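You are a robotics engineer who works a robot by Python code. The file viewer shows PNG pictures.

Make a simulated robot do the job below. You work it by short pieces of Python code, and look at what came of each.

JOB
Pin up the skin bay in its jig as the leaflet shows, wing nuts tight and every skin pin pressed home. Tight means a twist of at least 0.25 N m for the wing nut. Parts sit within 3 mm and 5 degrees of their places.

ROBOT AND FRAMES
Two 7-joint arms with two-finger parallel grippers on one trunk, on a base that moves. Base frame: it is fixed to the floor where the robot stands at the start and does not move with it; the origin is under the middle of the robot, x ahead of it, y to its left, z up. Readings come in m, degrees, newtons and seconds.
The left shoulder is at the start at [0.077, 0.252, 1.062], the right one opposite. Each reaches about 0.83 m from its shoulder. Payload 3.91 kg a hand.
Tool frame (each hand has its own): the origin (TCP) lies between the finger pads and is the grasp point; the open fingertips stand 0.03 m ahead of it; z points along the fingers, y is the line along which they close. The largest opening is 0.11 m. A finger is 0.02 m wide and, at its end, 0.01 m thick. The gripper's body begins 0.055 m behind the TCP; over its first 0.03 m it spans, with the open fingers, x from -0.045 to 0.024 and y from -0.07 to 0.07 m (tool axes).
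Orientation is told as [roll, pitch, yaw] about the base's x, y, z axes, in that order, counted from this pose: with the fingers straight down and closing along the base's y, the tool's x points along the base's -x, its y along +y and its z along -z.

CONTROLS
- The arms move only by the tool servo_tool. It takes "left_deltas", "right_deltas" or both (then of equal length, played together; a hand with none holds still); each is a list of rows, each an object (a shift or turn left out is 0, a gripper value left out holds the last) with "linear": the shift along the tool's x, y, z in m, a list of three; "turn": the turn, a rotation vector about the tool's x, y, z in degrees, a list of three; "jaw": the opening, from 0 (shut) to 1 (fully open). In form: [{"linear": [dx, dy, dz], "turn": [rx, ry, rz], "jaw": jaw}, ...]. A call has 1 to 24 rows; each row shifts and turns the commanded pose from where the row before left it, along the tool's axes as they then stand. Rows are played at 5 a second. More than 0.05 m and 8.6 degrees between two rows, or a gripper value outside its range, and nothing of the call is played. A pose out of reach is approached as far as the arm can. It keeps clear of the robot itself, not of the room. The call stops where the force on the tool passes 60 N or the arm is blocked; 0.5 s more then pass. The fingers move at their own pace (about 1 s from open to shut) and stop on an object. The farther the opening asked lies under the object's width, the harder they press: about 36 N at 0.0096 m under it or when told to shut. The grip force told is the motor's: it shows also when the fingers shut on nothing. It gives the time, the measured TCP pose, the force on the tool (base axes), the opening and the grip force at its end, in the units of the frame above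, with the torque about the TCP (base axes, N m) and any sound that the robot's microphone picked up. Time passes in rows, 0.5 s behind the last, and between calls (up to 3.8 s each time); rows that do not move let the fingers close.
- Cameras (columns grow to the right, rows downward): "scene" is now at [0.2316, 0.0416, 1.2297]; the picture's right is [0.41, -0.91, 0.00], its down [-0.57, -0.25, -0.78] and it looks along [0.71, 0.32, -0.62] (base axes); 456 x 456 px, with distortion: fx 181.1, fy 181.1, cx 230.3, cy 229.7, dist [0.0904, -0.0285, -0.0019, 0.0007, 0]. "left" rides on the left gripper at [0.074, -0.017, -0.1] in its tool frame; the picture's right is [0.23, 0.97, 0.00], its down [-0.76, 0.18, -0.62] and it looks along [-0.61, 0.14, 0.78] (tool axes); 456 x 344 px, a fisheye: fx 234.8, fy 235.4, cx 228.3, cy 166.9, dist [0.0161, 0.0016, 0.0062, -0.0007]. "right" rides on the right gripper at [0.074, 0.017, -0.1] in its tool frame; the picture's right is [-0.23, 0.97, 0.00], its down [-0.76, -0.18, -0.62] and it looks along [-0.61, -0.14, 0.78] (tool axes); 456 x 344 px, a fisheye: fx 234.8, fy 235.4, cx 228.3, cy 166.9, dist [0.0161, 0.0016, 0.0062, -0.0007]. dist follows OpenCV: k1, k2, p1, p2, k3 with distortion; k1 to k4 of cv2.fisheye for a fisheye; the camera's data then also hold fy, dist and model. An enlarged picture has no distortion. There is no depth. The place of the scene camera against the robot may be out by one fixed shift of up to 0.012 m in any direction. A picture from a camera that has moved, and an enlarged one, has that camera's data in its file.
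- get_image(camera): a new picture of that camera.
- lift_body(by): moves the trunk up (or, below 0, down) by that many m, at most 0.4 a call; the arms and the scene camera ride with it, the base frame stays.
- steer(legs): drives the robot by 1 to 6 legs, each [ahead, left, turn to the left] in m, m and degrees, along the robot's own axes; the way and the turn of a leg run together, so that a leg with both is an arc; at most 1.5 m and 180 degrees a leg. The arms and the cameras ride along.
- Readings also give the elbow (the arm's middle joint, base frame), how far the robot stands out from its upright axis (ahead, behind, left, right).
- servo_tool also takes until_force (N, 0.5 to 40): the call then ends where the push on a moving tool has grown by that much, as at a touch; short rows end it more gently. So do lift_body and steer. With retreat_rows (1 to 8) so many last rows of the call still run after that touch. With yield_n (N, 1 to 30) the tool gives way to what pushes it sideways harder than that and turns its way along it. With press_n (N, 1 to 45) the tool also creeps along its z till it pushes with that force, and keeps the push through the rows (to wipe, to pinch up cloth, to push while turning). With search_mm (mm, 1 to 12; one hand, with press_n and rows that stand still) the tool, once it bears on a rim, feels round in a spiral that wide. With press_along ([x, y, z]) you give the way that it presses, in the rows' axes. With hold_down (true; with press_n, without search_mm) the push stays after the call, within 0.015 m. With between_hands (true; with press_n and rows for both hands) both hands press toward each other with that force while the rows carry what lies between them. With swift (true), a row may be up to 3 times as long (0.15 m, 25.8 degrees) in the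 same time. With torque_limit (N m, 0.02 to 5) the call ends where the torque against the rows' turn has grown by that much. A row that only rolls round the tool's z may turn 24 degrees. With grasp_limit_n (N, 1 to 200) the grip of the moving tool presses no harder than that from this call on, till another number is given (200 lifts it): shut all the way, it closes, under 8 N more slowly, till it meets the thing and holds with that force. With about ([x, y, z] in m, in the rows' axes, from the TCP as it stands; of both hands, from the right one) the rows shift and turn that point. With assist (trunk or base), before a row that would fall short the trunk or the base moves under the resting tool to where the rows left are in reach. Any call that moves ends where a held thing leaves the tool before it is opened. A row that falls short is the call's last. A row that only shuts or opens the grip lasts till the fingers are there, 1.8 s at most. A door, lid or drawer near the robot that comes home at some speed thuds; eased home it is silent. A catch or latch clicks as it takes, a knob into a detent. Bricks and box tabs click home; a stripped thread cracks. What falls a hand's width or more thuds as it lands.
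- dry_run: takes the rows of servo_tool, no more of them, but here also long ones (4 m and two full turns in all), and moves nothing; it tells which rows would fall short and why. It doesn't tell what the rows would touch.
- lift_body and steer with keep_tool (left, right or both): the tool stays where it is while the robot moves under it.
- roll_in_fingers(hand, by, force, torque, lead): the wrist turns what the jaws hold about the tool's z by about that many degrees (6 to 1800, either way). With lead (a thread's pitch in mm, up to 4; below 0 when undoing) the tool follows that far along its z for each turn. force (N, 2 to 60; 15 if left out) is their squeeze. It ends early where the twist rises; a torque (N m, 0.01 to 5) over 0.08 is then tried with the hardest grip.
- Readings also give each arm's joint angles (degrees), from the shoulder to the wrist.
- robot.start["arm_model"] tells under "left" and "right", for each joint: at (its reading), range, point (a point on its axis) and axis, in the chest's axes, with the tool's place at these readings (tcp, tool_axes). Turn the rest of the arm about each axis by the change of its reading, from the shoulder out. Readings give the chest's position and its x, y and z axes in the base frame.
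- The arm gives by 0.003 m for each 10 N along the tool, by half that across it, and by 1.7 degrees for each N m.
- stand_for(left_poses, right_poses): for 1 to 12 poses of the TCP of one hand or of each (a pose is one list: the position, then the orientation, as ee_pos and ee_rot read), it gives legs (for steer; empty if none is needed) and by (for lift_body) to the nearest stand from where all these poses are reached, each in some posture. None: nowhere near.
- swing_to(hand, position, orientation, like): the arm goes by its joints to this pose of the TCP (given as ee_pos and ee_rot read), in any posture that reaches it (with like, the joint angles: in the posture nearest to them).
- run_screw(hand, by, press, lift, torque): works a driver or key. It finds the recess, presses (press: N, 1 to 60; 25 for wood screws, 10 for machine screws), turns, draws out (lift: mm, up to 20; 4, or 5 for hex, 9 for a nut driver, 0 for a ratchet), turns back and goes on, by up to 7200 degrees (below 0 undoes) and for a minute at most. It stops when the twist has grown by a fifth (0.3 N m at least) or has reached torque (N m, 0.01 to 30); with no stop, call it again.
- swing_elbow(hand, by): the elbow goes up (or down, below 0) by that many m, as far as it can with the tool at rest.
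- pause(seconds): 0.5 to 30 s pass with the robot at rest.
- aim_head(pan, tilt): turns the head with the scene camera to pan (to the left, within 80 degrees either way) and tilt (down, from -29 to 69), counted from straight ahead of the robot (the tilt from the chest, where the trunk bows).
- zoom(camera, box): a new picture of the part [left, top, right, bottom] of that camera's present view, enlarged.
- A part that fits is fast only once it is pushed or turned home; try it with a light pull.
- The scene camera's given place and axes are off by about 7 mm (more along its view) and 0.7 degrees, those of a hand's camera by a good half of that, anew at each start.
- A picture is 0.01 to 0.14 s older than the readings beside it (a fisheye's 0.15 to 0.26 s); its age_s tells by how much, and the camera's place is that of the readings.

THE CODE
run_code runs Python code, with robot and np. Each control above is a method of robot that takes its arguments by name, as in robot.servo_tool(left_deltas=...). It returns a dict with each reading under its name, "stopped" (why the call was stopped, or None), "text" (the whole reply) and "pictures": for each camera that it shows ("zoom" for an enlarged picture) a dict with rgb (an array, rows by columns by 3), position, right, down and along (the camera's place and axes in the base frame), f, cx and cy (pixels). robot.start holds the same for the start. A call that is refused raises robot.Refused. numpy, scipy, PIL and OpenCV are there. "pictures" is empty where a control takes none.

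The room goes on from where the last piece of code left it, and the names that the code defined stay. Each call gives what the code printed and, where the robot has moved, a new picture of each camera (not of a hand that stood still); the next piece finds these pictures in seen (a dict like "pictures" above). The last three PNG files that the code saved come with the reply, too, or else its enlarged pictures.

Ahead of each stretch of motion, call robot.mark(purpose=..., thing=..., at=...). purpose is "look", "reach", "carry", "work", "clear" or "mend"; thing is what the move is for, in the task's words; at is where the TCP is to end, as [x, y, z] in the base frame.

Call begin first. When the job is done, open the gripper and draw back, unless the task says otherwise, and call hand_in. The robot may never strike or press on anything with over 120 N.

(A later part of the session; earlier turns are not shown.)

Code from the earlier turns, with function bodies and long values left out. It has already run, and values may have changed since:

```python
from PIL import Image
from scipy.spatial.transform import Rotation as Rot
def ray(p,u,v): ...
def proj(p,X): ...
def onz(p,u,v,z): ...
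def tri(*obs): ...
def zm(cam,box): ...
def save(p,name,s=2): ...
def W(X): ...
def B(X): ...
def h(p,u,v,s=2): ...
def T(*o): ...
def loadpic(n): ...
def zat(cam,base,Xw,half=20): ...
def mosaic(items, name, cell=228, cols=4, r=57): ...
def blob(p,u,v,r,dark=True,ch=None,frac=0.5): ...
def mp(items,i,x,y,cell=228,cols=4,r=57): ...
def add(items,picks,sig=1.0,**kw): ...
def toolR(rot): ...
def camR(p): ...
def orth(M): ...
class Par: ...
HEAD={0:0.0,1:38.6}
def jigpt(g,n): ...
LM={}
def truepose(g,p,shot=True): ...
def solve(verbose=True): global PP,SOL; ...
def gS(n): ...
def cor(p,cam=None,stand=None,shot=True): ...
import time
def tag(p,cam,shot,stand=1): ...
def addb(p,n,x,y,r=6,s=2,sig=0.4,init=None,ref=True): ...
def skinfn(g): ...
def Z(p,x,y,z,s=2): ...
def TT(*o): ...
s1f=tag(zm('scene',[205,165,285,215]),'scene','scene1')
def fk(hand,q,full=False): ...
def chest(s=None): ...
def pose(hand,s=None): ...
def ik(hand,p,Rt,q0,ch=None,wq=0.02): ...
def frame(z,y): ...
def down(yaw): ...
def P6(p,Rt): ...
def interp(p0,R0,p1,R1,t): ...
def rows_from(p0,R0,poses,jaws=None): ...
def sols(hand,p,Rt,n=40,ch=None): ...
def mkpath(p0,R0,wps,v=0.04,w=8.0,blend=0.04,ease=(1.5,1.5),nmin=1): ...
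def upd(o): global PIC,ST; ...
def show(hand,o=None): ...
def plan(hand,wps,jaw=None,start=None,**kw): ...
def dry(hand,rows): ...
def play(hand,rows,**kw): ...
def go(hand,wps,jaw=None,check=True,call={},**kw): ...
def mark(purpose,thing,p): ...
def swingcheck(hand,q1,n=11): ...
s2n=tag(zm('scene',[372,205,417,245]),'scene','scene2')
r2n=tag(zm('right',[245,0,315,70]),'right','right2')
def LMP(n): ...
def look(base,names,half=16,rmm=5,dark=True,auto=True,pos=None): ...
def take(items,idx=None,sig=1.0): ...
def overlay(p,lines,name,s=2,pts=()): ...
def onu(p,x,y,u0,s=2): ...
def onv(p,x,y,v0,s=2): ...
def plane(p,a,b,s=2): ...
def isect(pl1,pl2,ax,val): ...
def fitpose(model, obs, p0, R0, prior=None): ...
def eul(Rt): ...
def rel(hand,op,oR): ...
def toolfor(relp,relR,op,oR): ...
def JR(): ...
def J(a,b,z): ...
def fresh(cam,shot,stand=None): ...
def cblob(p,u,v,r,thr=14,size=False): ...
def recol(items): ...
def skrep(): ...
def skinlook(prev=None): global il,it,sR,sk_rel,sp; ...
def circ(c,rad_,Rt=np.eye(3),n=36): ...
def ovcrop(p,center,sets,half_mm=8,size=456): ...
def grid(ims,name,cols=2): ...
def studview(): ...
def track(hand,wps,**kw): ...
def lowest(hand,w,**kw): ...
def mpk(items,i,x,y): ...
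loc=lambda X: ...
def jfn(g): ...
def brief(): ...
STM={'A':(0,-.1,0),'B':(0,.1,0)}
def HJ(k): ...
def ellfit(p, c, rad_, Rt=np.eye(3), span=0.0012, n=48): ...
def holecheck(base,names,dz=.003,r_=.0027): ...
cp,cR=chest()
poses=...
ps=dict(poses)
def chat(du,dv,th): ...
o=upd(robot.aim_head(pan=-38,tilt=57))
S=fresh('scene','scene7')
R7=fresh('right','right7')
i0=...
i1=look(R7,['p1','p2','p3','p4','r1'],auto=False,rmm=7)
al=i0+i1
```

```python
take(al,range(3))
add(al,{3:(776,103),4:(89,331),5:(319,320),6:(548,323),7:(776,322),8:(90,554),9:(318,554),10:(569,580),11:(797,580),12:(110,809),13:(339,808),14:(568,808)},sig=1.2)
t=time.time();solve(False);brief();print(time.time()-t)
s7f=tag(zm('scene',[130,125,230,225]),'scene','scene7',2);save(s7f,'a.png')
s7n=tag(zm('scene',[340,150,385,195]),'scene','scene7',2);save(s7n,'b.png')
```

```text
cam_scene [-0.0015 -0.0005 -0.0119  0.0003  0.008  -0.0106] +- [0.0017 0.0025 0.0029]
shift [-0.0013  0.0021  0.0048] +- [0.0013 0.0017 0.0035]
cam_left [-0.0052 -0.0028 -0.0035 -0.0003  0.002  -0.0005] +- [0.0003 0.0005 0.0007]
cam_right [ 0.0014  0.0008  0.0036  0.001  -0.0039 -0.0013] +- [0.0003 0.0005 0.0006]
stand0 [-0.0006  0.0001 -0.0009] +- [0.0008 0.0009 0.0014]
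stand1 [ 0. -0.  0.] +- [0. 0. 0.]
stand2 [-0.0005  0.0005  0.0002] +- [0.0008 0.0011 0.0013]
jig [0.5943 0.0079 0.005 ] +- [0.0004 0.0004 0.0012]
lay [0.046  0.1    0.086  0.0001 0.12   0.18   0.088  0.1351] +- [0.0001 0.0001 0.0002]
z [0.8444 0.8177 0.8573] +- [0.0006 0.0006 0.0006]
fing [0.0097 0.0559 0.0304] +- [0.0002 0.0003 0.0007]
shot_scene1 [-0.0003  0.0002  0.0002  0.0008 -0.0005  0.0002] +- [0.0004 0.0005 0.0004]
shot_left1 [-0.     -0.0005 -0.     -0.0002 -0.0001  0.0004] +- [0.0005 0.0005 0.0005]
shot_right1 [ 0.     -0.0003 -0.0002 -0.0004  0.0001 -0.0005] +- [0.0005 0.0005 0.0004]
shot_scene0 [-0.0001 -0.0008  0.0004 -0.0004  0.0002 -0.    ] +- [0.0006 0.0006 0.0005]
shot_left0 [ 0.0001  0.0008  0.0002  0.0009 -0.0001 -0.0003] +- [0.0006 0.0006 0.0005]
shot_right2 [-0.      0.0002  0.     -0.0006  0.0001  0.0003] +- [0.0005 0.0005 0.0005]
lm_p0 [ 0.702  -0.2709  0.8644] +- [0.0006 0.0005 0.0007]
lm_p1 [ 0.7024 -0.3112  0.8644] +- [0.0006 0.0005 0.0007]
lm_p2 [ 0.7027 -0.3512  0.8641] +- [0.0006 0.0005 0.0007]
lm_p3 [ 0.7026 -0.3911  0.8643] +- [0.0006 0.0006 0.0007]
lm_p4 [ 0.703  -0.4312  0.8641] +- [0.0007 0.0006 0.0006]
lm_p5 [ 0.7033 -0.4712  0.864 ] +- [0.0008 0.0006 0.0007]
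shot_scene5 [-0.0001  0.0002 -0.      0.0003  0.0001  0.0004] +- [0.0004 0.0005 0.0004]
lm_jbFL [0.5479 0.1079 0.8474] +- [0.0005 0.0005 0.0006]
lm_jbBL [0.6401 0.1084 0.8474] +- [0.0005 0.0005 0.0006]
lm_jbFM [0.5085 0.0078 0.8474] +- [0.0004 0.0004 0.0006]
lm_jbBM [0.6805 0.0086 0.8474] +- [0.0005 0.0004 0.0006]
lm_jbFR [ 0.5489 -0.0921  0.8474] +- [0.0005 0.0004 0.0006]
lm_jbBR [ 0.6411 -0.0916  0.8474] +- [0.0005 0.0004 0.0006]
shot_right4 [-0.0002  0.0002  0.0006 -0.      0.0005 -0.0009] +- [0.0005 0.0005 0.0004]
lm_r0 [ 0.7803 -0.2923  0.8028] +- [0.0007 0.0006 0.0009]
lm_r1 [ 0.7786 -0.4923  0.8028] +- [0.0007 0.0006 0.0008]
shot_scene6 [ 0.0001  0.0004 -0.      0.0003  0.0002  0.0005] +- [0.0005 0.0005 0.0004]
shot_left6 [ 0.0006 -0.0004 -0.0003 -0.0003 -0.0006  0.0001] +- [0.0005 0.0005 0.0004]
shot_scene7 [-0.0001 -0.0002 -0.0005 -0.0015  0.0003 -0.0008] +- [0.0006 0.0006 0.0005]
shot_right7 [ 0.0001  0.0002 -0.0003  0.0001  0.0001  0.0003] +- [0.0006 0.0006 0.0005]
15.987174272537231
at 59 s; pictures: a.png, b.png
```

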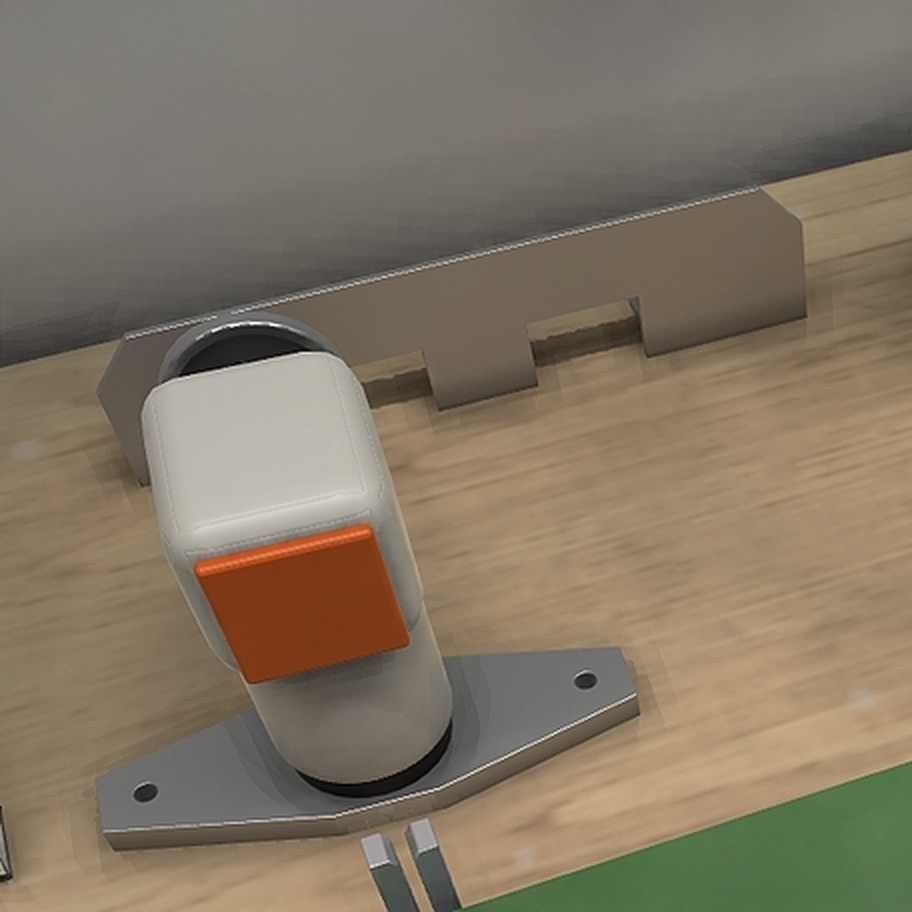

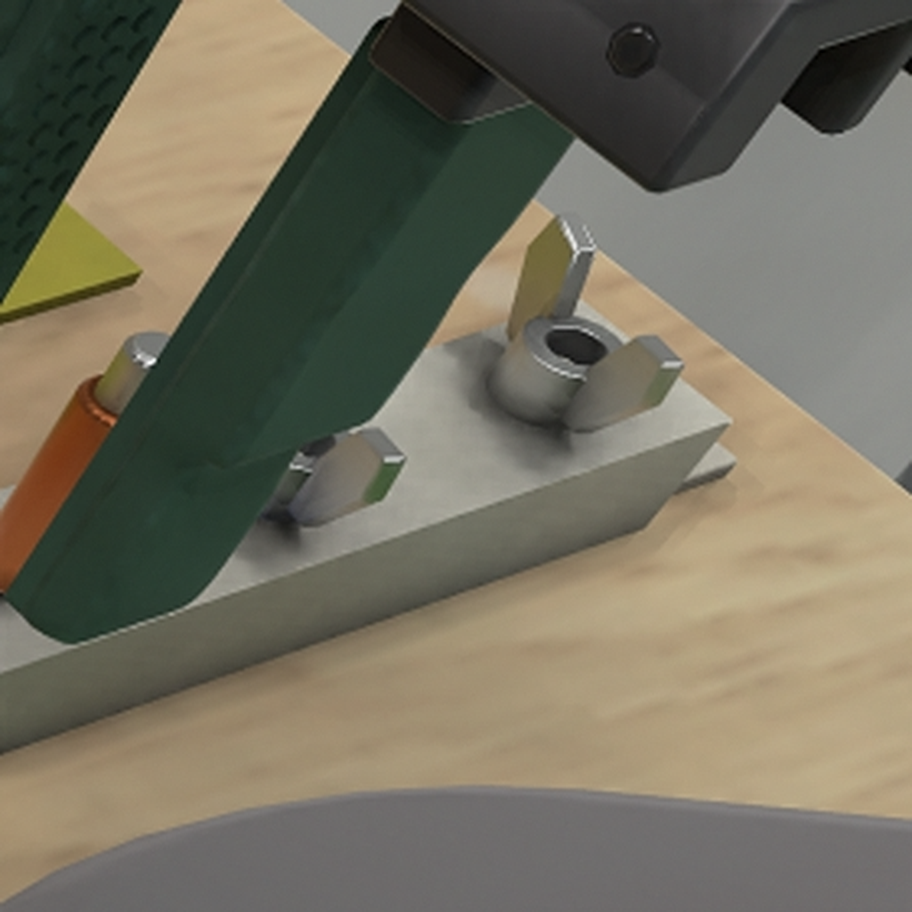

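```python
for n,a_,b_ in [('R bottom',(714,499),(807,317)),('R shoulder',(728,406),(803,222)),('R top',(695,370),(762,189)),('notch R top',(557,439),(638,297)),('notch bot',(554,498),(648,357)),('mid bot R',(450,497),(538,386)),('mid bot L',(356,496),(440,410)),('mid top L',(357,437),(424,351)),('L shoulder',(85,400),(97,388)),('L bottom',(90,493),(141,487)),('welder orange TL',(112,474),(195,568)),('welder ring',(205,330),(248,320)),('hole',(394,710),(585,679))]:
    print(n,TT((s1f,*a_),(s7f,*b_)))
print('nut2 hole',TT((s2n,662,472),(s7n,575,345)),'nut1',TT((s2n,308,470),(r2n,404,243)))
print('nut2 far tip',TT((s2n,686,383),(s7n,584,250)),'near tip',TT((s2n,747,490),(s7n,671,365)))
print('nut1 far tip',TT((s2n,331,381),(r2n,330,242)),'near',TT((s2n,378,488),(r2n,358,318),(s7n,393,458)))
print('rack top',TT((s2n,857,594),(s7n,730,423)))
```

```text
R bottom (array([ 0.9502, -0.1711,  0.8071]), [0.0003, 0.0003])
R shoulder (array([ 0.9435, -0.1688,  0.8516]), [0.0002, 0.0002])
R top (array([ 0.9484, -0.1556,  0.8641]), [0.0003, 0.0003])
notch R top (array([ 0.9475, -0.1062,  0.8348]), [0.0003, 0.0003])
notch bot (array([ 0.9515, -0.1079,  0.8062]), [0.0001, 0.0001])
mid bot R (array([ 0.9514, -0.0661,  0.806 ]), [0.0004, 0.0004])
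mid bot L (array([ 0.9521, -0.0292,  0.8057]), [0.0001, 0.0001])
mid top L (array([ 0.9465, -0.0286,  0.8352]), [0.0003, 0.0003])
L shoulder (array([0.9555, 0.0765, 0.8447]), [0.0004, 0.0004])
L bottom (array([0.9507, 0.0766, 0.8066]), [0.0, 0.0])
welder orange TL (array([0.7744, 0.0519, 0.9181]), [0.0, 0.0])
welder ring (array([0.8514, 0.0238, 0.9266]), [0.0025, 0.0025])
hole (array([ 0.8028, -0.0384,  0.811 ]), [0.0002, 0.0002])
nut2 hole (array([ 0.7022, -0.5733,  0.8342]), [0.0, 0.0]) nut1 (array([ 0.7053, -0.5224,  0.8314]), [0.0001, 0.0001])
nut2 far tip (array([ 0.7124, -0.5782,  0.8432]), [0.0002, 0.0002]) near tip (array([ 0.6863, -0.5686,  0.8441]), [0.0003, 0.0003])
nut1 far tip (array([ 0.7136, -0.5249,  0.8421]), [0.0001, 0.0001]) near (array([ 0.6874, -0.5157,  0.8427]), [0.0004, 0.0001, 0.0004])
rack top (array([ 0.6865, -0.599 ,  0.8234]), [0.0002, 0.0002])
at 59 s; pictures: none, as the robot has not moved
```

```python
r0,r1=SOL['lm_r0'],SOL['lm_r1']
ey=(r0-r1);ey[2]=0;ey/=np.linalg.norm(ey);gR=np.array([np.cross(ey,[0,0,1]),ey,[0,0,1]]).T;gp=(r0+r1)/2;gp[2]=.8038
g=gp+gR@[.0205,0,0]; g[2]=.8372; Rg=gR@down(-90); print(g,eul(gR))
w=[(g+[-.03,0.005,.088],Rg),(g+[0,0,.045],Rg,0.025,0.015),(g,Rg,0.014)]
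mark('reach','stringer',g)
o=go('right',w,jaw=0.026,v=0.035)
z=tag(zm('right',[160,0,340,200]),'right','x',2);save(z,'a.png')
```

```text
[ 0.7999 -0.3925  0.8372] [ 0.    0.   -0.49]
right t 61.4 pos [ 0.8006 -0.3928  0.8357] rot [ -0.1  -0.1 -90.4] F [-0.7  0.6 -0.1] M [ 0.04 -0.03 -0.02] gap 0.0261 grip 0.1 q [105.  82. -76.  97.  87. -86. 120.] stopped None
    ["right joints allow a turn about the tool's z of: [50.0, -290.0]"]
at 61 s; pictures: scene, right, a.png
```

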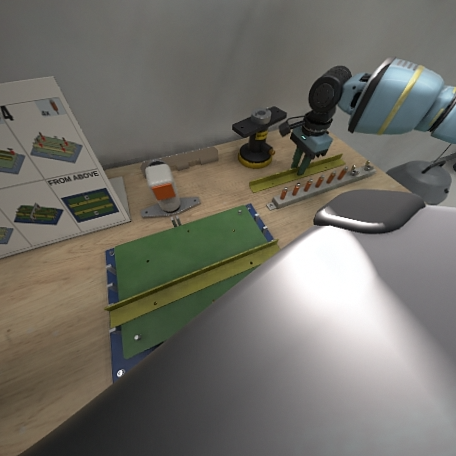

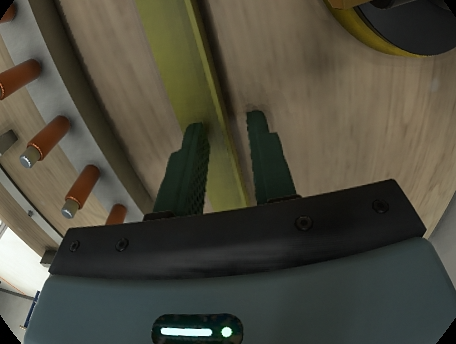

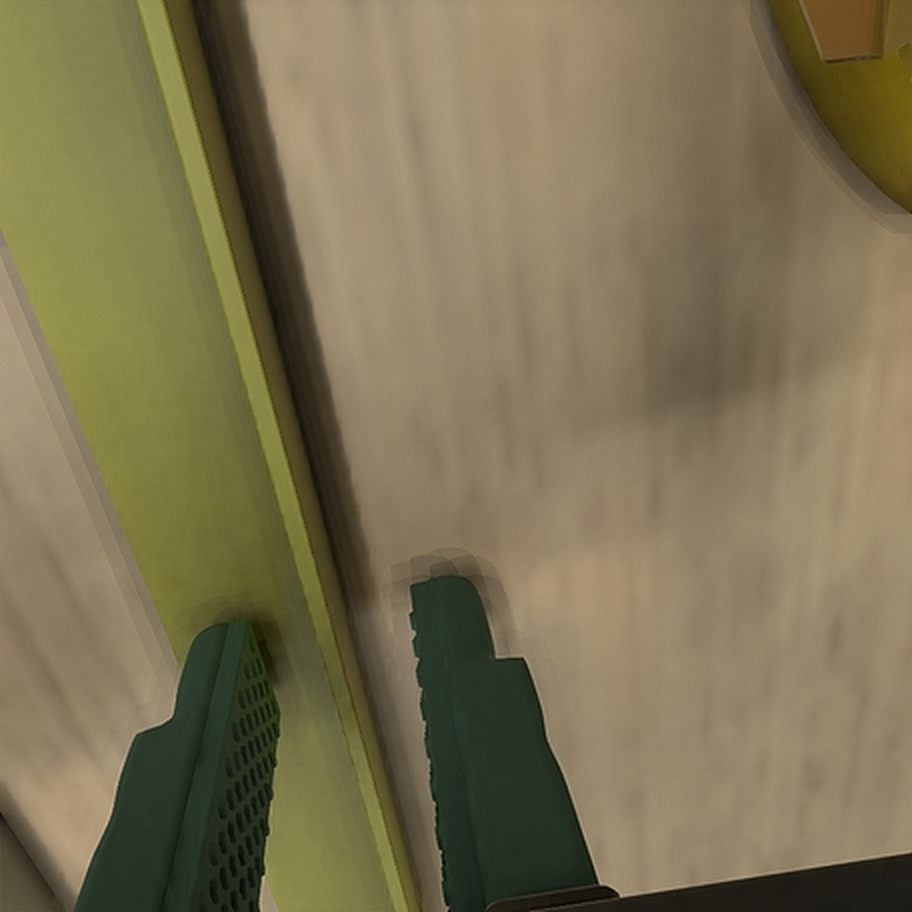

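```python
o=play('right',[{'linear':[0,0,0],'jaw':0.0}])
s8n=tag(zm('scene',[340,150,385,195]),'scene','scene7',2)
p,Rt=pose('right'); g_rel=rel('right',gp,gR); print(g_rel[0]); g_rel=(np.array([g_rel[0][0],np.sign(g_rel[0][1])*.0205,g_rel[0][2]]),g_rel[1])
tp=(HJ('bBL')+HJ('bBR'))/2+[0,0,.003]; d=HJ('bBR')-HJ('bBL'); tR=Rot.from_euler('z',np.arctan2(-d[0],d[1])).as_matrix()
pt,Rt_=toolfor(*g_rel,tp+[0,0,.016],tR); print(pt,eul(Rt_@np.diag([-1,1,-1.])))
w=[(p+[-.005,0,.095],Rt,0.025,0.02),([.715,-.365,.935],down(-75)),([.645,-.275,.935],down(0)),([.615,-.10,.935],Rt_),(pt+[0,0,.03],Rt_,0.03,0.02),(pt,Rt_,0.012)]
poses_,seg=mkpath(p,Rt,w,v=0.035,ease=(2,2))
obst={'pol nipple':([.858,-.32],.02),'pol plate':([.907,-.23],.035),'pol col':([.928,-.30],.03),'welder':([.80,.026],.04)}
for n,(c,r_) in obst.items():
    print(n,round(min(np.linalg.norm((a+b@(g_rel[0]+g_rel[1]@[x,y,0]))[:2]-c)-r_ for a,b in poses_ for x in (-.01,.022) for y in np.linspace(-.174,.174,15)),3))
rows=plan('right',w,v=0.035,ease=(2,2))+[{'linear':[0,0,0]}]*2
print(len(rows),dry('right',rows)); q=track('right',w)
```

```text
right t 62.2 pos [ 0.8006 -0.3928  0.8357] rot [  0.   -0.1 -90.4] F [ 0.2  1.2 -0.2] M [-0.02  0.   -0.04] gap 0.0023 grip 35.9 q [105.  82. -76.  97.  87. -86. 120.] stopped None
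    ["right joints allow a turn about the tool's z of: [50.0, -290.0]"]
[ 0.0004 -0.0211  0.0319]
[0.6201 0.0086 0.8983] [ 0.   -0.1  90.35]
pol nipple 0.011
pol plate 0.056
pol col 0.073
welder 0.04
37 every row is in reach
[ 0.796 -0.393  0.931] [ 113.   82.  -70.   98.   90. -101.  120.] err 0.0 worst 0.0 elbow [ 0.52 -0.52  1.06]
[ 0.715 -0.365  0.935] [ 113.   92.  -70.  118.   96. -100.  115.] err 0.0 worst 0.0 elbow [ 0.47 -0.54  1.07]
[ 0.645 -0.275  0.935] [ 115.   89.  -69.  137.  100. -100.   63.] err 0.0 worst 0.0 elbow [ 0.48 -0.53  1.07]
[ 0.615 -0.1    0.935] [ 117.   52.  -70.  139.  100. -103.   12.] err 0.0 worst 0.0 elbow [ 0.65 -0.4   1.05]
[0.62  0.009 0.928] [ 118.   31.  -75.  126.   95. -103.   19.] err 0.0 worst 0.0 elbow [ 0.69 -0.28  1.05]
[0.62  0.009 0.898] [ 115.   31.  -77.  126.   90. -101.   19.] err 0.0 worst 0.0 elbow [ 0.69 -0.29  1.03]
at 62 s; pictures: scene, right, 365_zoom.png
```

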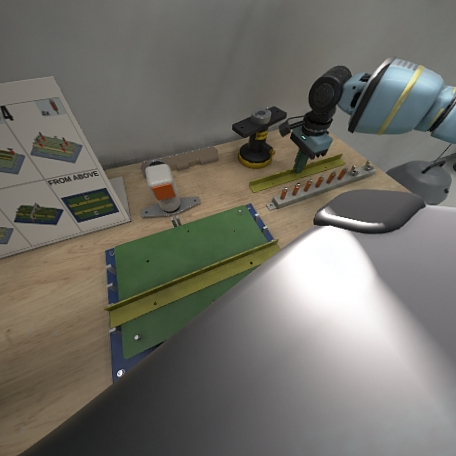

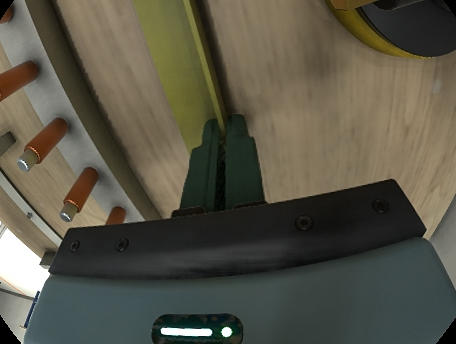

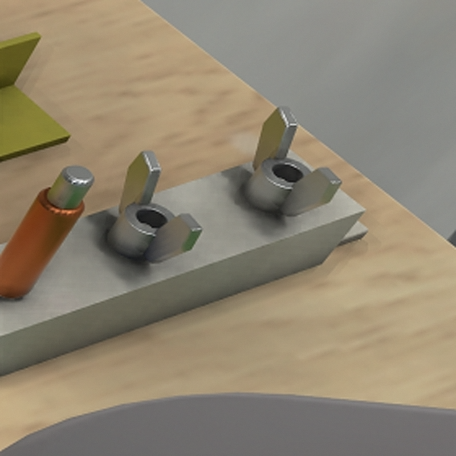

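```python
mark('carry','stringer',pt-[0,0,.016])
o=play('right',rows)
S=fresh('scene','scene8');R8=fresh('right','right8')
p,Rt=pose('right'); gp_=p+Rt@g_rel[0]; gR_=Rt@g_rel[1]
STM.update({'cA':(-.010,-.174,0),'cB':(-.010,.174,0)})
pos={k:gp_+gR_@m for k,m in STM.items()}
ia=look(S,['A','B','cA','cB'],pos=pos,rmm=6,auto=False)+look(R8,['A','B'],pos=pos,rmm=6,auto=False)
ib=recol(look(S,['jbBM'],rmm=6,auto=False))+recol(look(R8,['jbFM','jbBM'],rmm=6,auto=False))+look(S,['tFL','tBR'],auto=False)
al=ia+ib;mosaic(al,'a.png')
```

```text
right t 70.3 pos [0.6212 0.0102 0.8988] rot [ 0.2 -0.4 90.1] F [-0.4 -0.  -1.2] M [ 0.02 -0.   -0.01] gap 0.0023 grip 36.0 q [117.  32. -80. 126.  91. -98.  19.] stopped None
    ["right joints allow a turn about the tool's z of: [150.0, -190.0]"]
out B
at 70 s; pictures: scene, right, a.png
```

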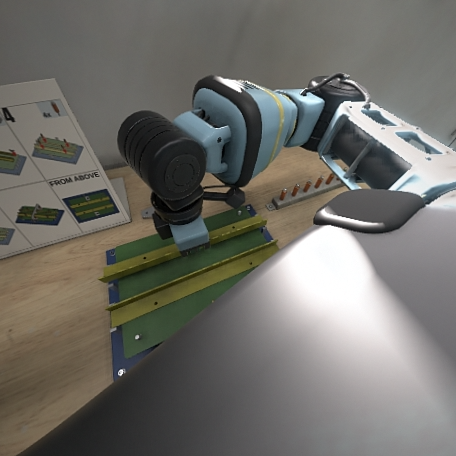

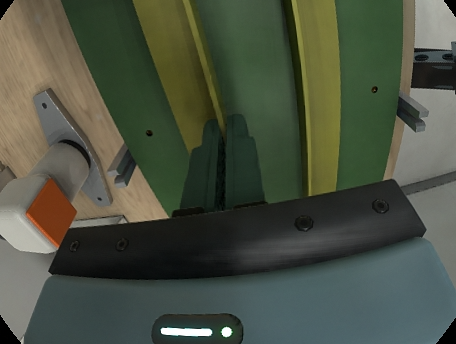

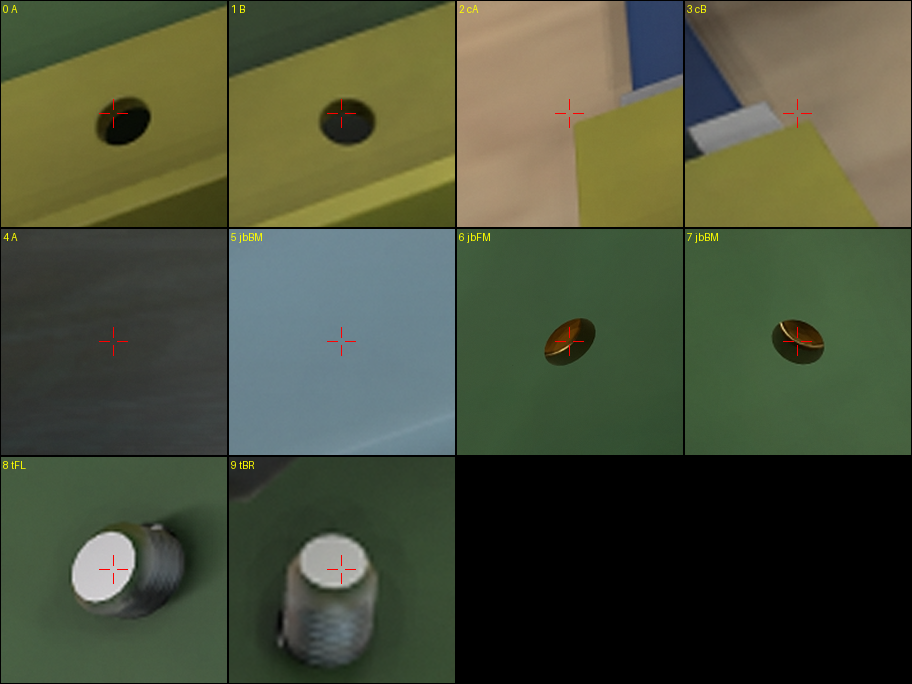

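```python
for i in al:
    if i[0]['cam']=='scene': i[0]['shot']='scene7'
S['shot']='scene7'
take(al,[6,7])
for i,xy in ((8,(103,567)),(9,(333,561))):
    o_=mpk(al,i,*xy); print(o_[3],np.round((W(onz(cor(o_[0]),o_[1],o_[2],LMP(o_[3])[2]))-LMP(o_[3]))*1000,2))
oc,ims=holecheck(S,['bFL','bFR'])
for i in (6,7):
    o_=al[i]; print('right cam',o_[3],np.round((W(onz(cor(o_[0]),o_[1],o_[2],LMP(o_[3])[2]))-LMP(o_[3]))*1000,2))
```

```text
tFL [-0.02  0.15  0.  ]
tBR [ 0.   -0.11  0.  ]
bFL offset mm [0.2  0.17 0.  ] score 60
bFR offset mm [0.03 0.27 0.  ] score 56
right cam jbFM [-1.25  1.6   0.  ]
right cam jbBM [-0.96  1.9   0.  ]
at 70 s; pictures: 383_zoom.png, 384_zoom.png
```

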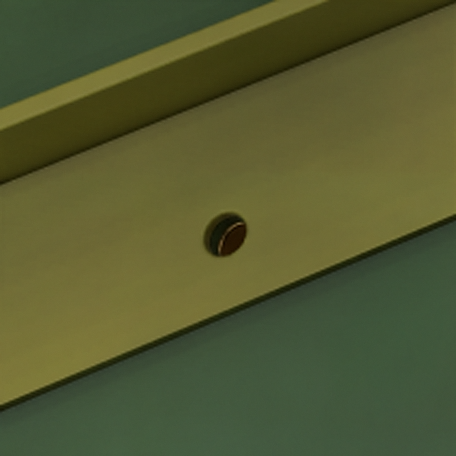

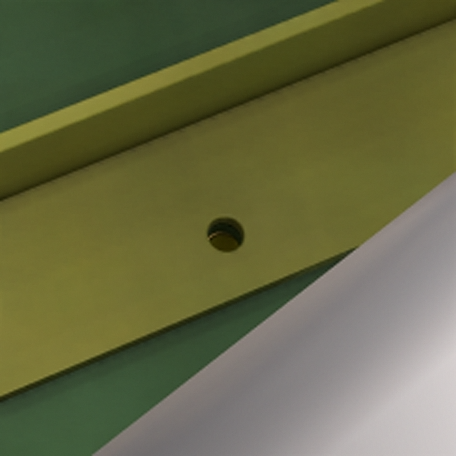

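```python
ob=[mpk(al,0,123,121),mpk(al,1,347,122),mpk(al,2,574,124),mpk(al,3,811,121)]
a,b,e=fitpose(STM,ob,gp_,gR_,prior=[2,2,.8,5,5,10]);print(a,eul(b),e,'pred',gp_,eul(gR_))
a2,b2,e=fitpose(STM,ob[:2],gp_,gR_,prior=[2,2,.7,3,5,10]);print(a2,eul(b2),e)
for k,hh in (('A','bBL'),('B','bBR')): print(k,np.round((a+b@STM[k]-HJ(hh))*1000,1),np.round((a2+b2@STM[k]-HJ(hh))*1000,1))
```

```text
[0.6395 0.009  0.8662] [ -0.15  -0.2  179.94] [0.36 0.45 0.18 0.23] pred [0.6416 0.0101 0.8668] [  -0.3    -0.2  -179.98]
[0.6403 0.009  0.8652] [  -0.3    -0.2  -179.96] [0.1 0.1]
A [-0.5  0.6 19.1] [ 0.1  0.6 18.3]
B [-1.6  0.6 18.6] [-0.7  0.6 17.3]
at 70 s; pictures: none, as the robot has not moved
```

```python
gp_,gR_=a2,b2; g_rel=rel('right',gp_,gR_)
tp=(HJ('bBL')+HJ('bBR'))/2+[0,0,.003]
pt,Rt_=toolfor(*g_rel,tp,tR); p,Rt=pose('right'); print(pt-p,np.degrees(Rot.from_matrix(Rt_@Rt.T).as_rotvec()))
o=go('right',[([pt[0],pt[1],p[2]-.003],Rt_,0.003),(pt+[0,0,.003],Rt_,0.004),(pt+[0,0,-.0012],Rt_,0.0015)],blend=0.001,check=False,call=dict(until_force=3))
S=fresh('scene','scene7');oc,ims=holecheck(S,['bBL','bBR','bFL','bFR']);grid(ims,'a.png')
```

```text
[ 0.0002 -0.0005 -0.0149] [-0.3014 -0.2012  0.2309]
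right t 71.7 pos [0.6214 0.0084 0.8937] rot [-0.2  0.  90.5] F [ 0.3 -0.2 -2.1] M [-0.    0.01  0.01] gap 0.0023 grip 35.6 q [118.  32. -82. 126.  90. -97.  18.] stopped stopped in row 4 (right hand): the force on the tool changed by as much as was asked; the commanded pose now lies on the row's line, as far along as the tool got
    ["right joints allow a turn about the tool's z of: [150.0, -190.0]", "stopped in row 4 (right hand): the force on the tool changed by as much as was asked; the commanded pose now lies on the row's line, as far along as the tool got"]
bBL offset mm [ 1.8 -1.3  0. ] score 13
bBR offset mm [-1.   -1.27  0.  ] score 13
bFL offset mm [0.27 0.1  0.  ] score 59
bFR offset mm [0.1  0.13 0.  ] score 54
at 72 s; pictures: scene, right, a.png
```

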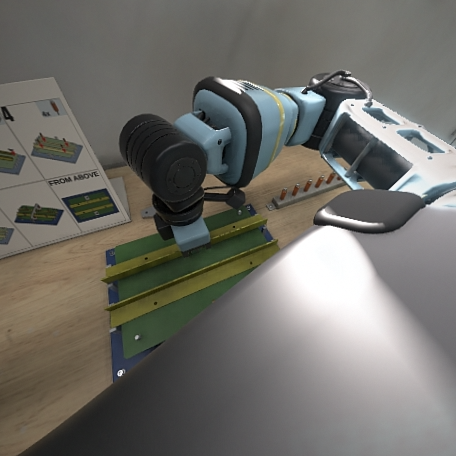

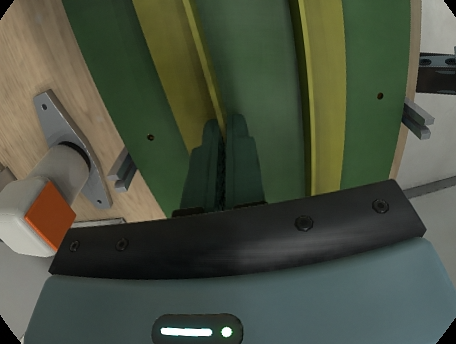

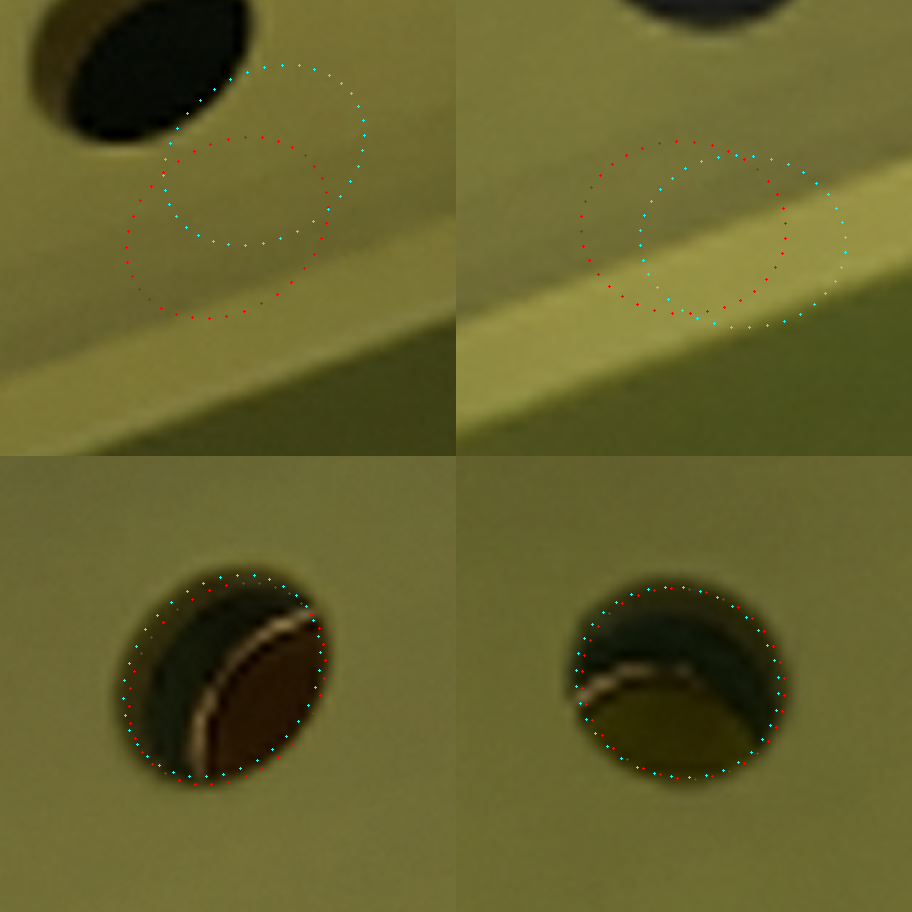

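```python
p,Rt=pose('right'); gp_=p+Rt@g_rel[0]; gR_=Rt@g_rel[1]; print(gp_,eul(gR_))
pos={k:gp_+gR_@m for k,m in STM.items()}
ea=tag(zat('scene',cor(S),gp_+gR_@[.006,-.169,0],13),'scene','scene7',2);eb=tag(zat('scene',cor(S),gp_+gR_@[.006,.169,0],13),'scene','scene7',2)
ia=look(S,['A','B'],pos=pos,rmm=6,auto=False)
cs=[ellfit(i[0],pos[i[3]],.0029,span=.0018) for i in ia]
for (c,s),hh in zip(cs,('bBL','bBR')): print(np.round((c-HJ(hh))*1000,2),s)
grid([Image.fromarray(ea['rgb']),Image.fromarray(eb['rgb'])]+[ovcrop(i[0],c,[(circ(c,.0029),(255,0,0))]) for i,(c,s) in zip(ia,cs)],'a.png')
```

```text
[0.6407 0.0071 0.8602] [   0.1     0.2  -179.56]
[ 0.84 -1.25 12.67] 69.439384
[ 2.27 -1.33 13.03] 70.0
at 72 s; pictures: a.png
```

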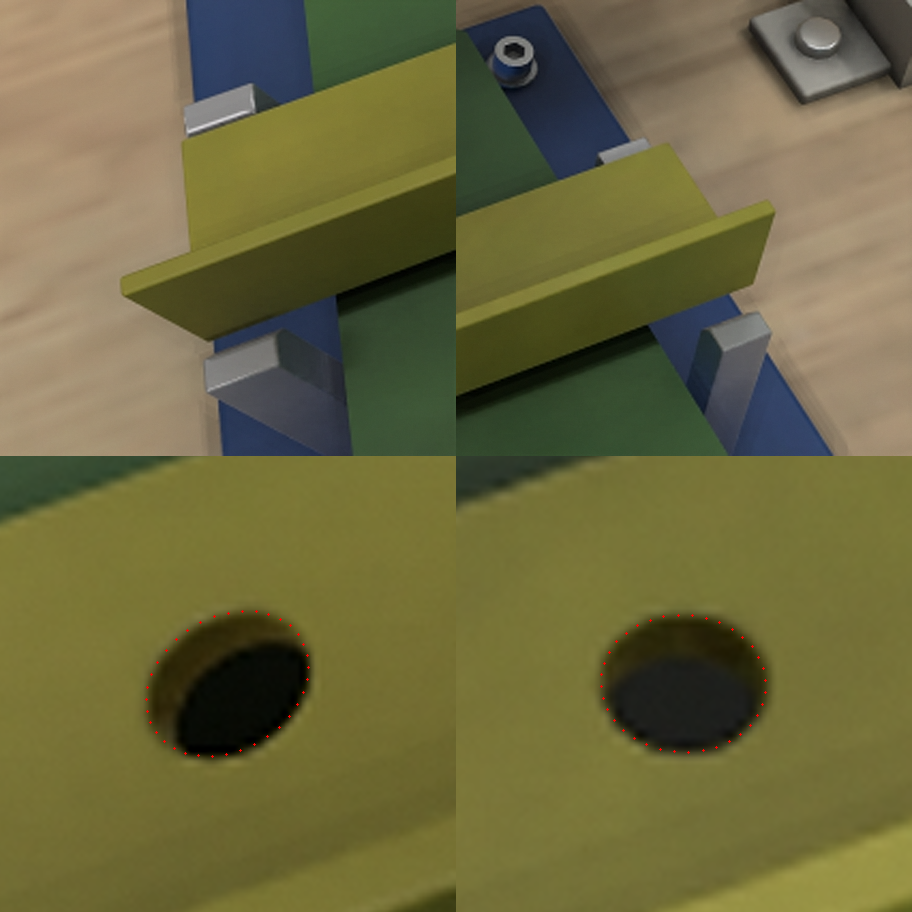

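```python
def strfit(cs,gR0):
    A_,B_=cs; ey=(B_-A_);ey/=np.linalg.norm(ey); z=gR0[:,2]; ex=np.cross(ey,z);ex/=np.linalg.norm(ex)
    return (A_+B_)/2,np.array([ex,ey,np.cross(ex,ey)]).T
gp_,gR_=strfit([c for c,s in cs],gR_); g_rel=rel('right',gp_,gR_)
pt,Rt_=toolfor(*g_rel,tp,tR); p,Rt=pose('right'); print(pt-p,np.degrees(Rot.from_matrix(Rt_@Rt.T).as_rotvec()))
mark('carry','stringer',pt)
rows=plan('right',[([pt[0],pt[1],p[2]+.0008],Rt_)],v=.002,nmin=2)+[{'linear':[0,0,0]}]*4
o=play('right',rows)
def strlook():
    global gp_,gR_,g_rel,S
    S=fresh('scene','scene7');p,Rt=pose('right'); gp_=p+Rt@g_rel[0]; gR_=Rt@g_rel[1]
    pos={k:gp_+gR_@m for k,m in STM.items()}
    ia=look(S,['A','B'],pos=pos,rmm=6,auto=False); cs=[ellfit(i[0],pos[i[3]],.0029,span=.0015) for i in ia]
    for (c,s),hh in zip(cs,('bBL','bBR')): print(np.round((c-HJ(hh))*1000,2),s)
    gp_,gR_=strfit([c for c,s in cs],gR_); g_rel=rel('right',gp_,gR_)
    ea=zat('scene',cor(S),gp_+gR_@[.006,-.169,0],13);eb=zat('scene',cor(S),gp_+gR_@[.006,.169,0],13)
    grid([Image.fromarray(ea['rgb']),Image.fromarray(eb['rgb'])]+[ovcrop(i[0],c,[(circ(c,.0029),(255,0,0))]) for i,(c,s) in zip(ia,cs)],'a.png')
strlook()
```

```text
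[-0.0014  0.0014 -0.0098] [ 0.0959  0.2004 -0.4083]
right t 73.1 pos [0.6198 0.01   0.8945] rot [-0.2  0.1 90.1] F [-0.1 -0.4 -1.7] M [ 0.04 -0.   -0.02] gap 0.0023 grip 35.7 q [118.  31. -82. 126.  91. -97.  20.] stopped None
    ["right joints allow a turn about the tool's z of: [150.0, -190.0]"]
[-0.04  0.85 13.3 ] 69.91868
[-0.62  0.58 14.01] 70.0
at 73 s; pictures: scene, a.png
```

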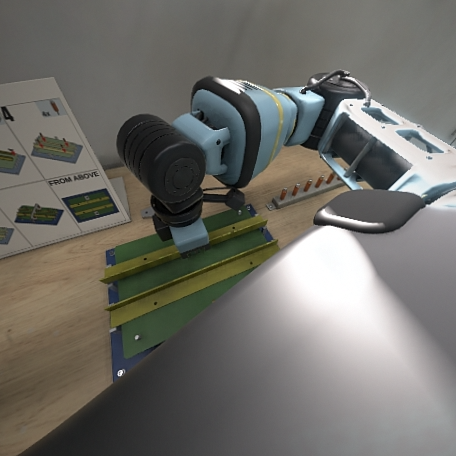

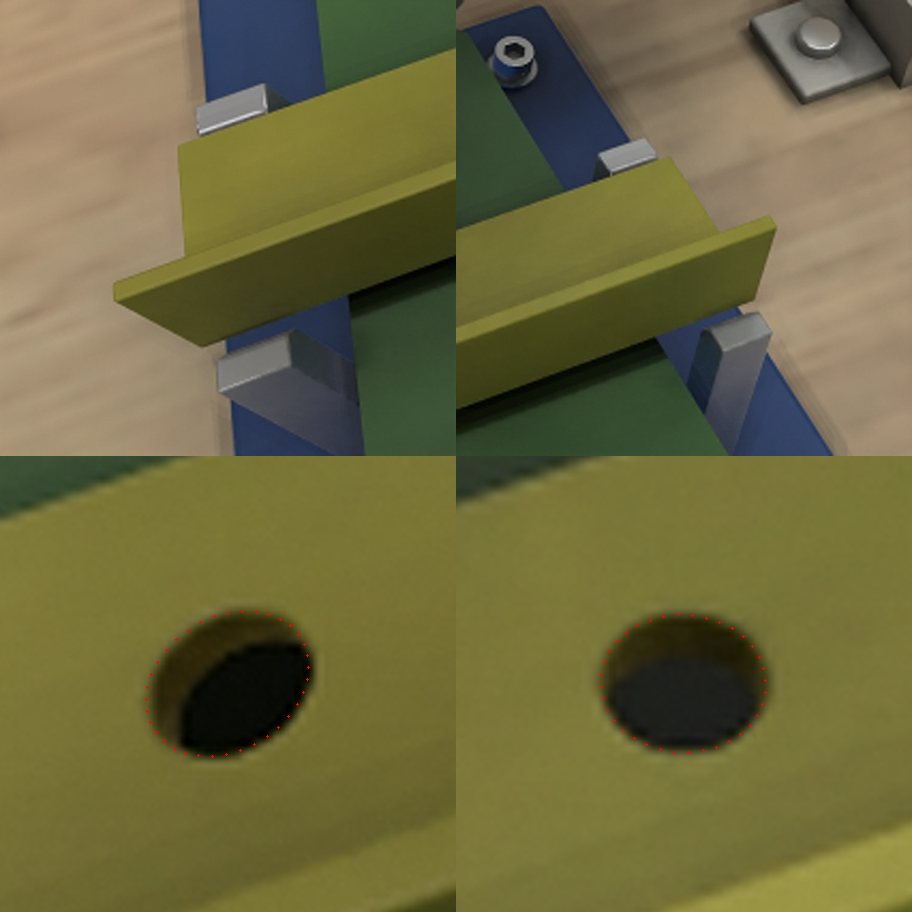

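```python
p,Rt=pose('right'); dz=gp_[2]-tp[2]; print(dz)
o=go('right',[(p+[0,0,-dz+.003],Rt,0.003),(p+[0,0,-dz-.0012],Rt,0.0015)],blend=0.001,check=False,call=dict(until_force=3))
S=fresh('scene','scene7');oc,ims=holecheck(S,['bBL','bBR','bFL','bFR'],r_=.0029);grid(ims,'a.png')
```

```text
0.010656718347976546
right t 75.1 pos [0.6201 0.0106 0.8841] rot [-0.3 -0.2 90.2] F [-0.4  0.1 -0.6] M [0.18 0.03 0.03] gap 0.0023 grip 36.2 q [117.  31. -82. 126.  89. -97.  19.] stopped stopped in row 7 (right hand): the force on the tool changed by as much as was asked; the commanded pose now lies on the row's line, as far along as the tool got
    ["right joints allow a turn about the tool's z of: [150.0, -190.0]", "stopped in row 7 (right hand): the force on the tool changed by as much as was asked; the commanded pose now lies on the row's line, as far along as the tool got"]
bBL offset mm [-0.19  1.76  0.  ] score 69
bBR offset mm [-0.33  1.8   0.  ] score 69
bFL offset mm [0.27 0.17 0.  ] score 69
bFR offset mm [0.17 0.23 0.  ] score 68
at 75 s; pictures: scene, right, a.png
```

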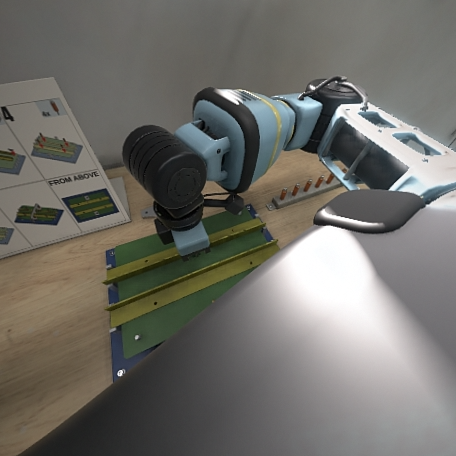

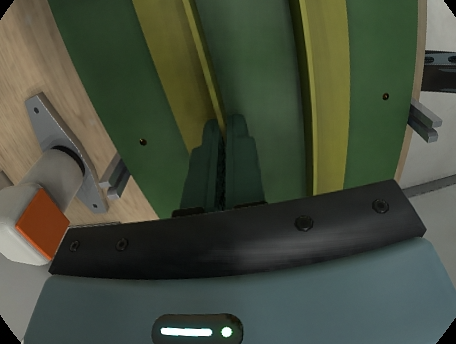

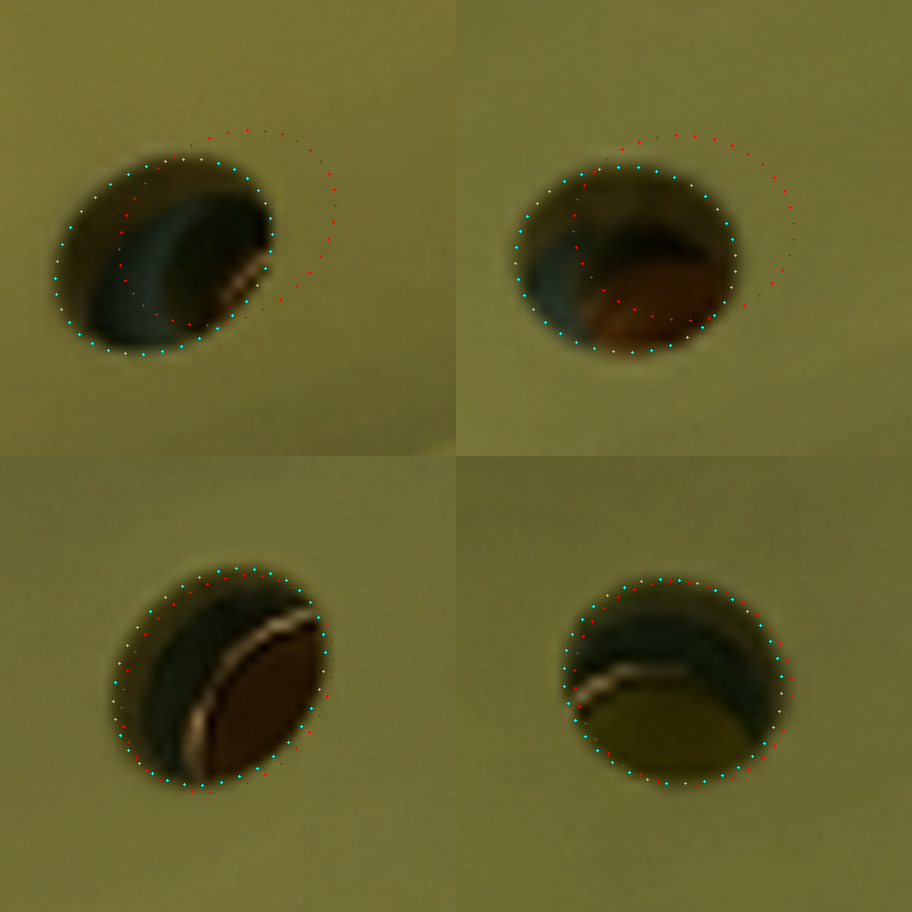

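```python
def nudge(hand,d,rot=(0,0,0),n=2,still=3,**kw):
    p,Rt=pose(hand); R1=Rot.from_rotvec(np.radians(rot)).as_matrix()@Rt
    rows=rows_from(p,Rt,[interp(p,Rt,p+np.array(d),R1,t) for t in np.linspace(0,1,n+1)[1:]])+[{'linear':[0,0,0]}]*still
    return play(hand,rows,**kw)
o=nudge('right',[.0003,-.0015,-.0001],rot=(0.1,0,0))
S=fresh('scene','scene7');oc,ims=holecheck(S,['bBL','bBR','bFL','bFR'],r_=.0029);grid(ims,'a.png')
```

```text
right t 76.2 pos [0.6202 0.0093 0.8848] rot [-0.3  0.  90.2] F [ 0.3  0.4 -1.2] M [ 0.1   0.02 -0.02] gap 0.0023 grip 35.6 q [117.  32. -82. 127.  89. -97.  19.] stopped None
    ["right joints allow a turn about the tool's z of: [150.0, -190.0]"]
bBL offset mm [-0.36 -0.13  0.  ] score 69
bBR offset mm [-0.16 -0.43  0.  ] score 68
bFL offset mm [0.23 0.13 0.  ] score 69
bFR offset mm [0.1  0.17 0.  ] score 67
at 76 s; pictures: scene, a.png
```

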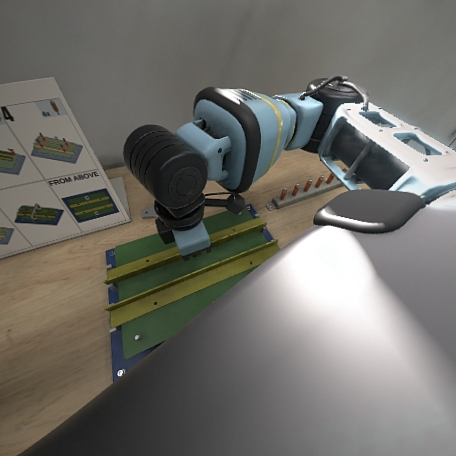

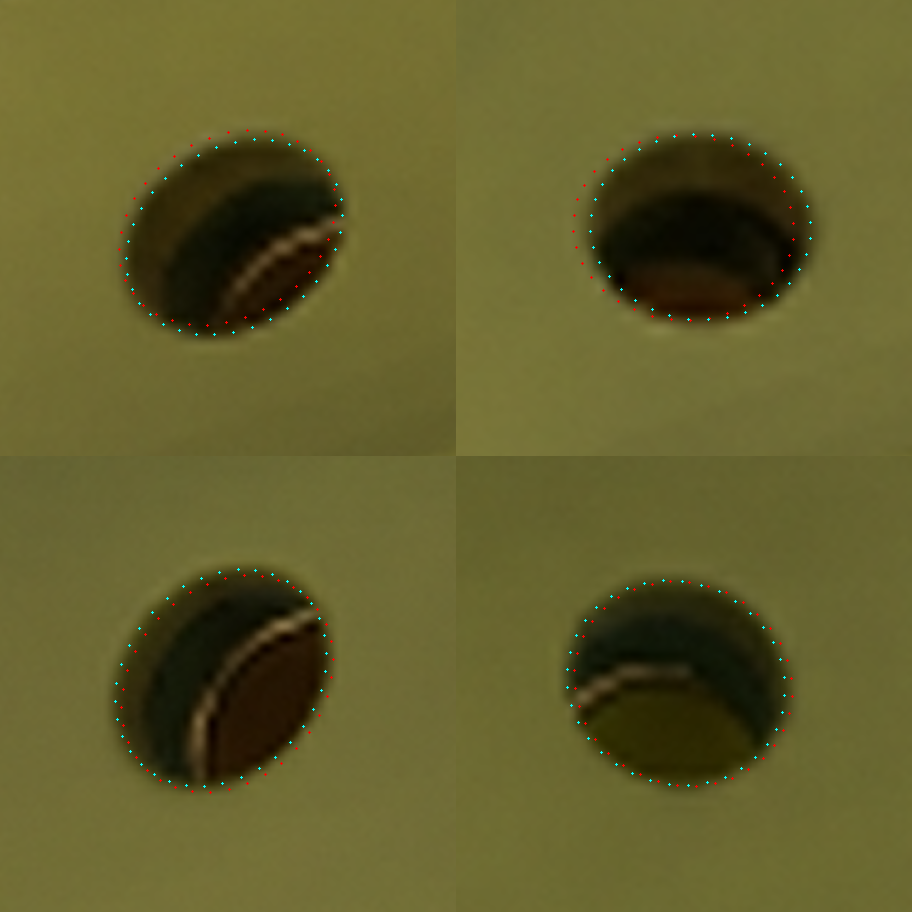

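```python
o=nudge('right',[.0004,.0001,-.0004],n=1,still=2)
mark('clear','stringer',[.62,.009,.94])
o=play('right',[{'linear':[0,0,0],'jaw':0.016/0.11}])
S=fresh('scene','scene7');oc,ims=holecheck(S,['bBL','bBR','bFL','bFR'],r_=.0029);grid(ims,'a.png')
save(s8n,'b.png')
```

```text
right t 76.9 pos [0.6202 0.0093 0.8848] rot [-0.3  0.  90.2] F [-0.2  0.3 -0.9] M [0.1  0.03 0.03] gap 0.0023 grip 36.2 q [117.  32. -82. 127.  89. -97.  19.] stopped None
    ["right joints allow a turn about the tool's z of: [150.0, -190.0]"]
right t 77.5 pos [0.6196 0.0099 0.8842] rot [ 0.1 -0.3 90.2] F [ 0.  -0.8 -0.3] M [-0.02  0.    0.01] gap 0.0162 grip 0.1 q [116.  32. -82. 126.  89. -96.  19.] stopped None
    ["right joints allow a turn about the tool's z of: [150.0, -190.0]"]
bBL offset mm [-0.56  0.14  0.  ] score 69
bBR offset mm [-0.7   0.17  0.  ] score 68
bFL offset mm [0.24 0.2  0.  ] score 69
bFR offset mm [0.16 0.27 0.  ] score 68
at 78 s; pictures: scene, right, a.png, b.png
```

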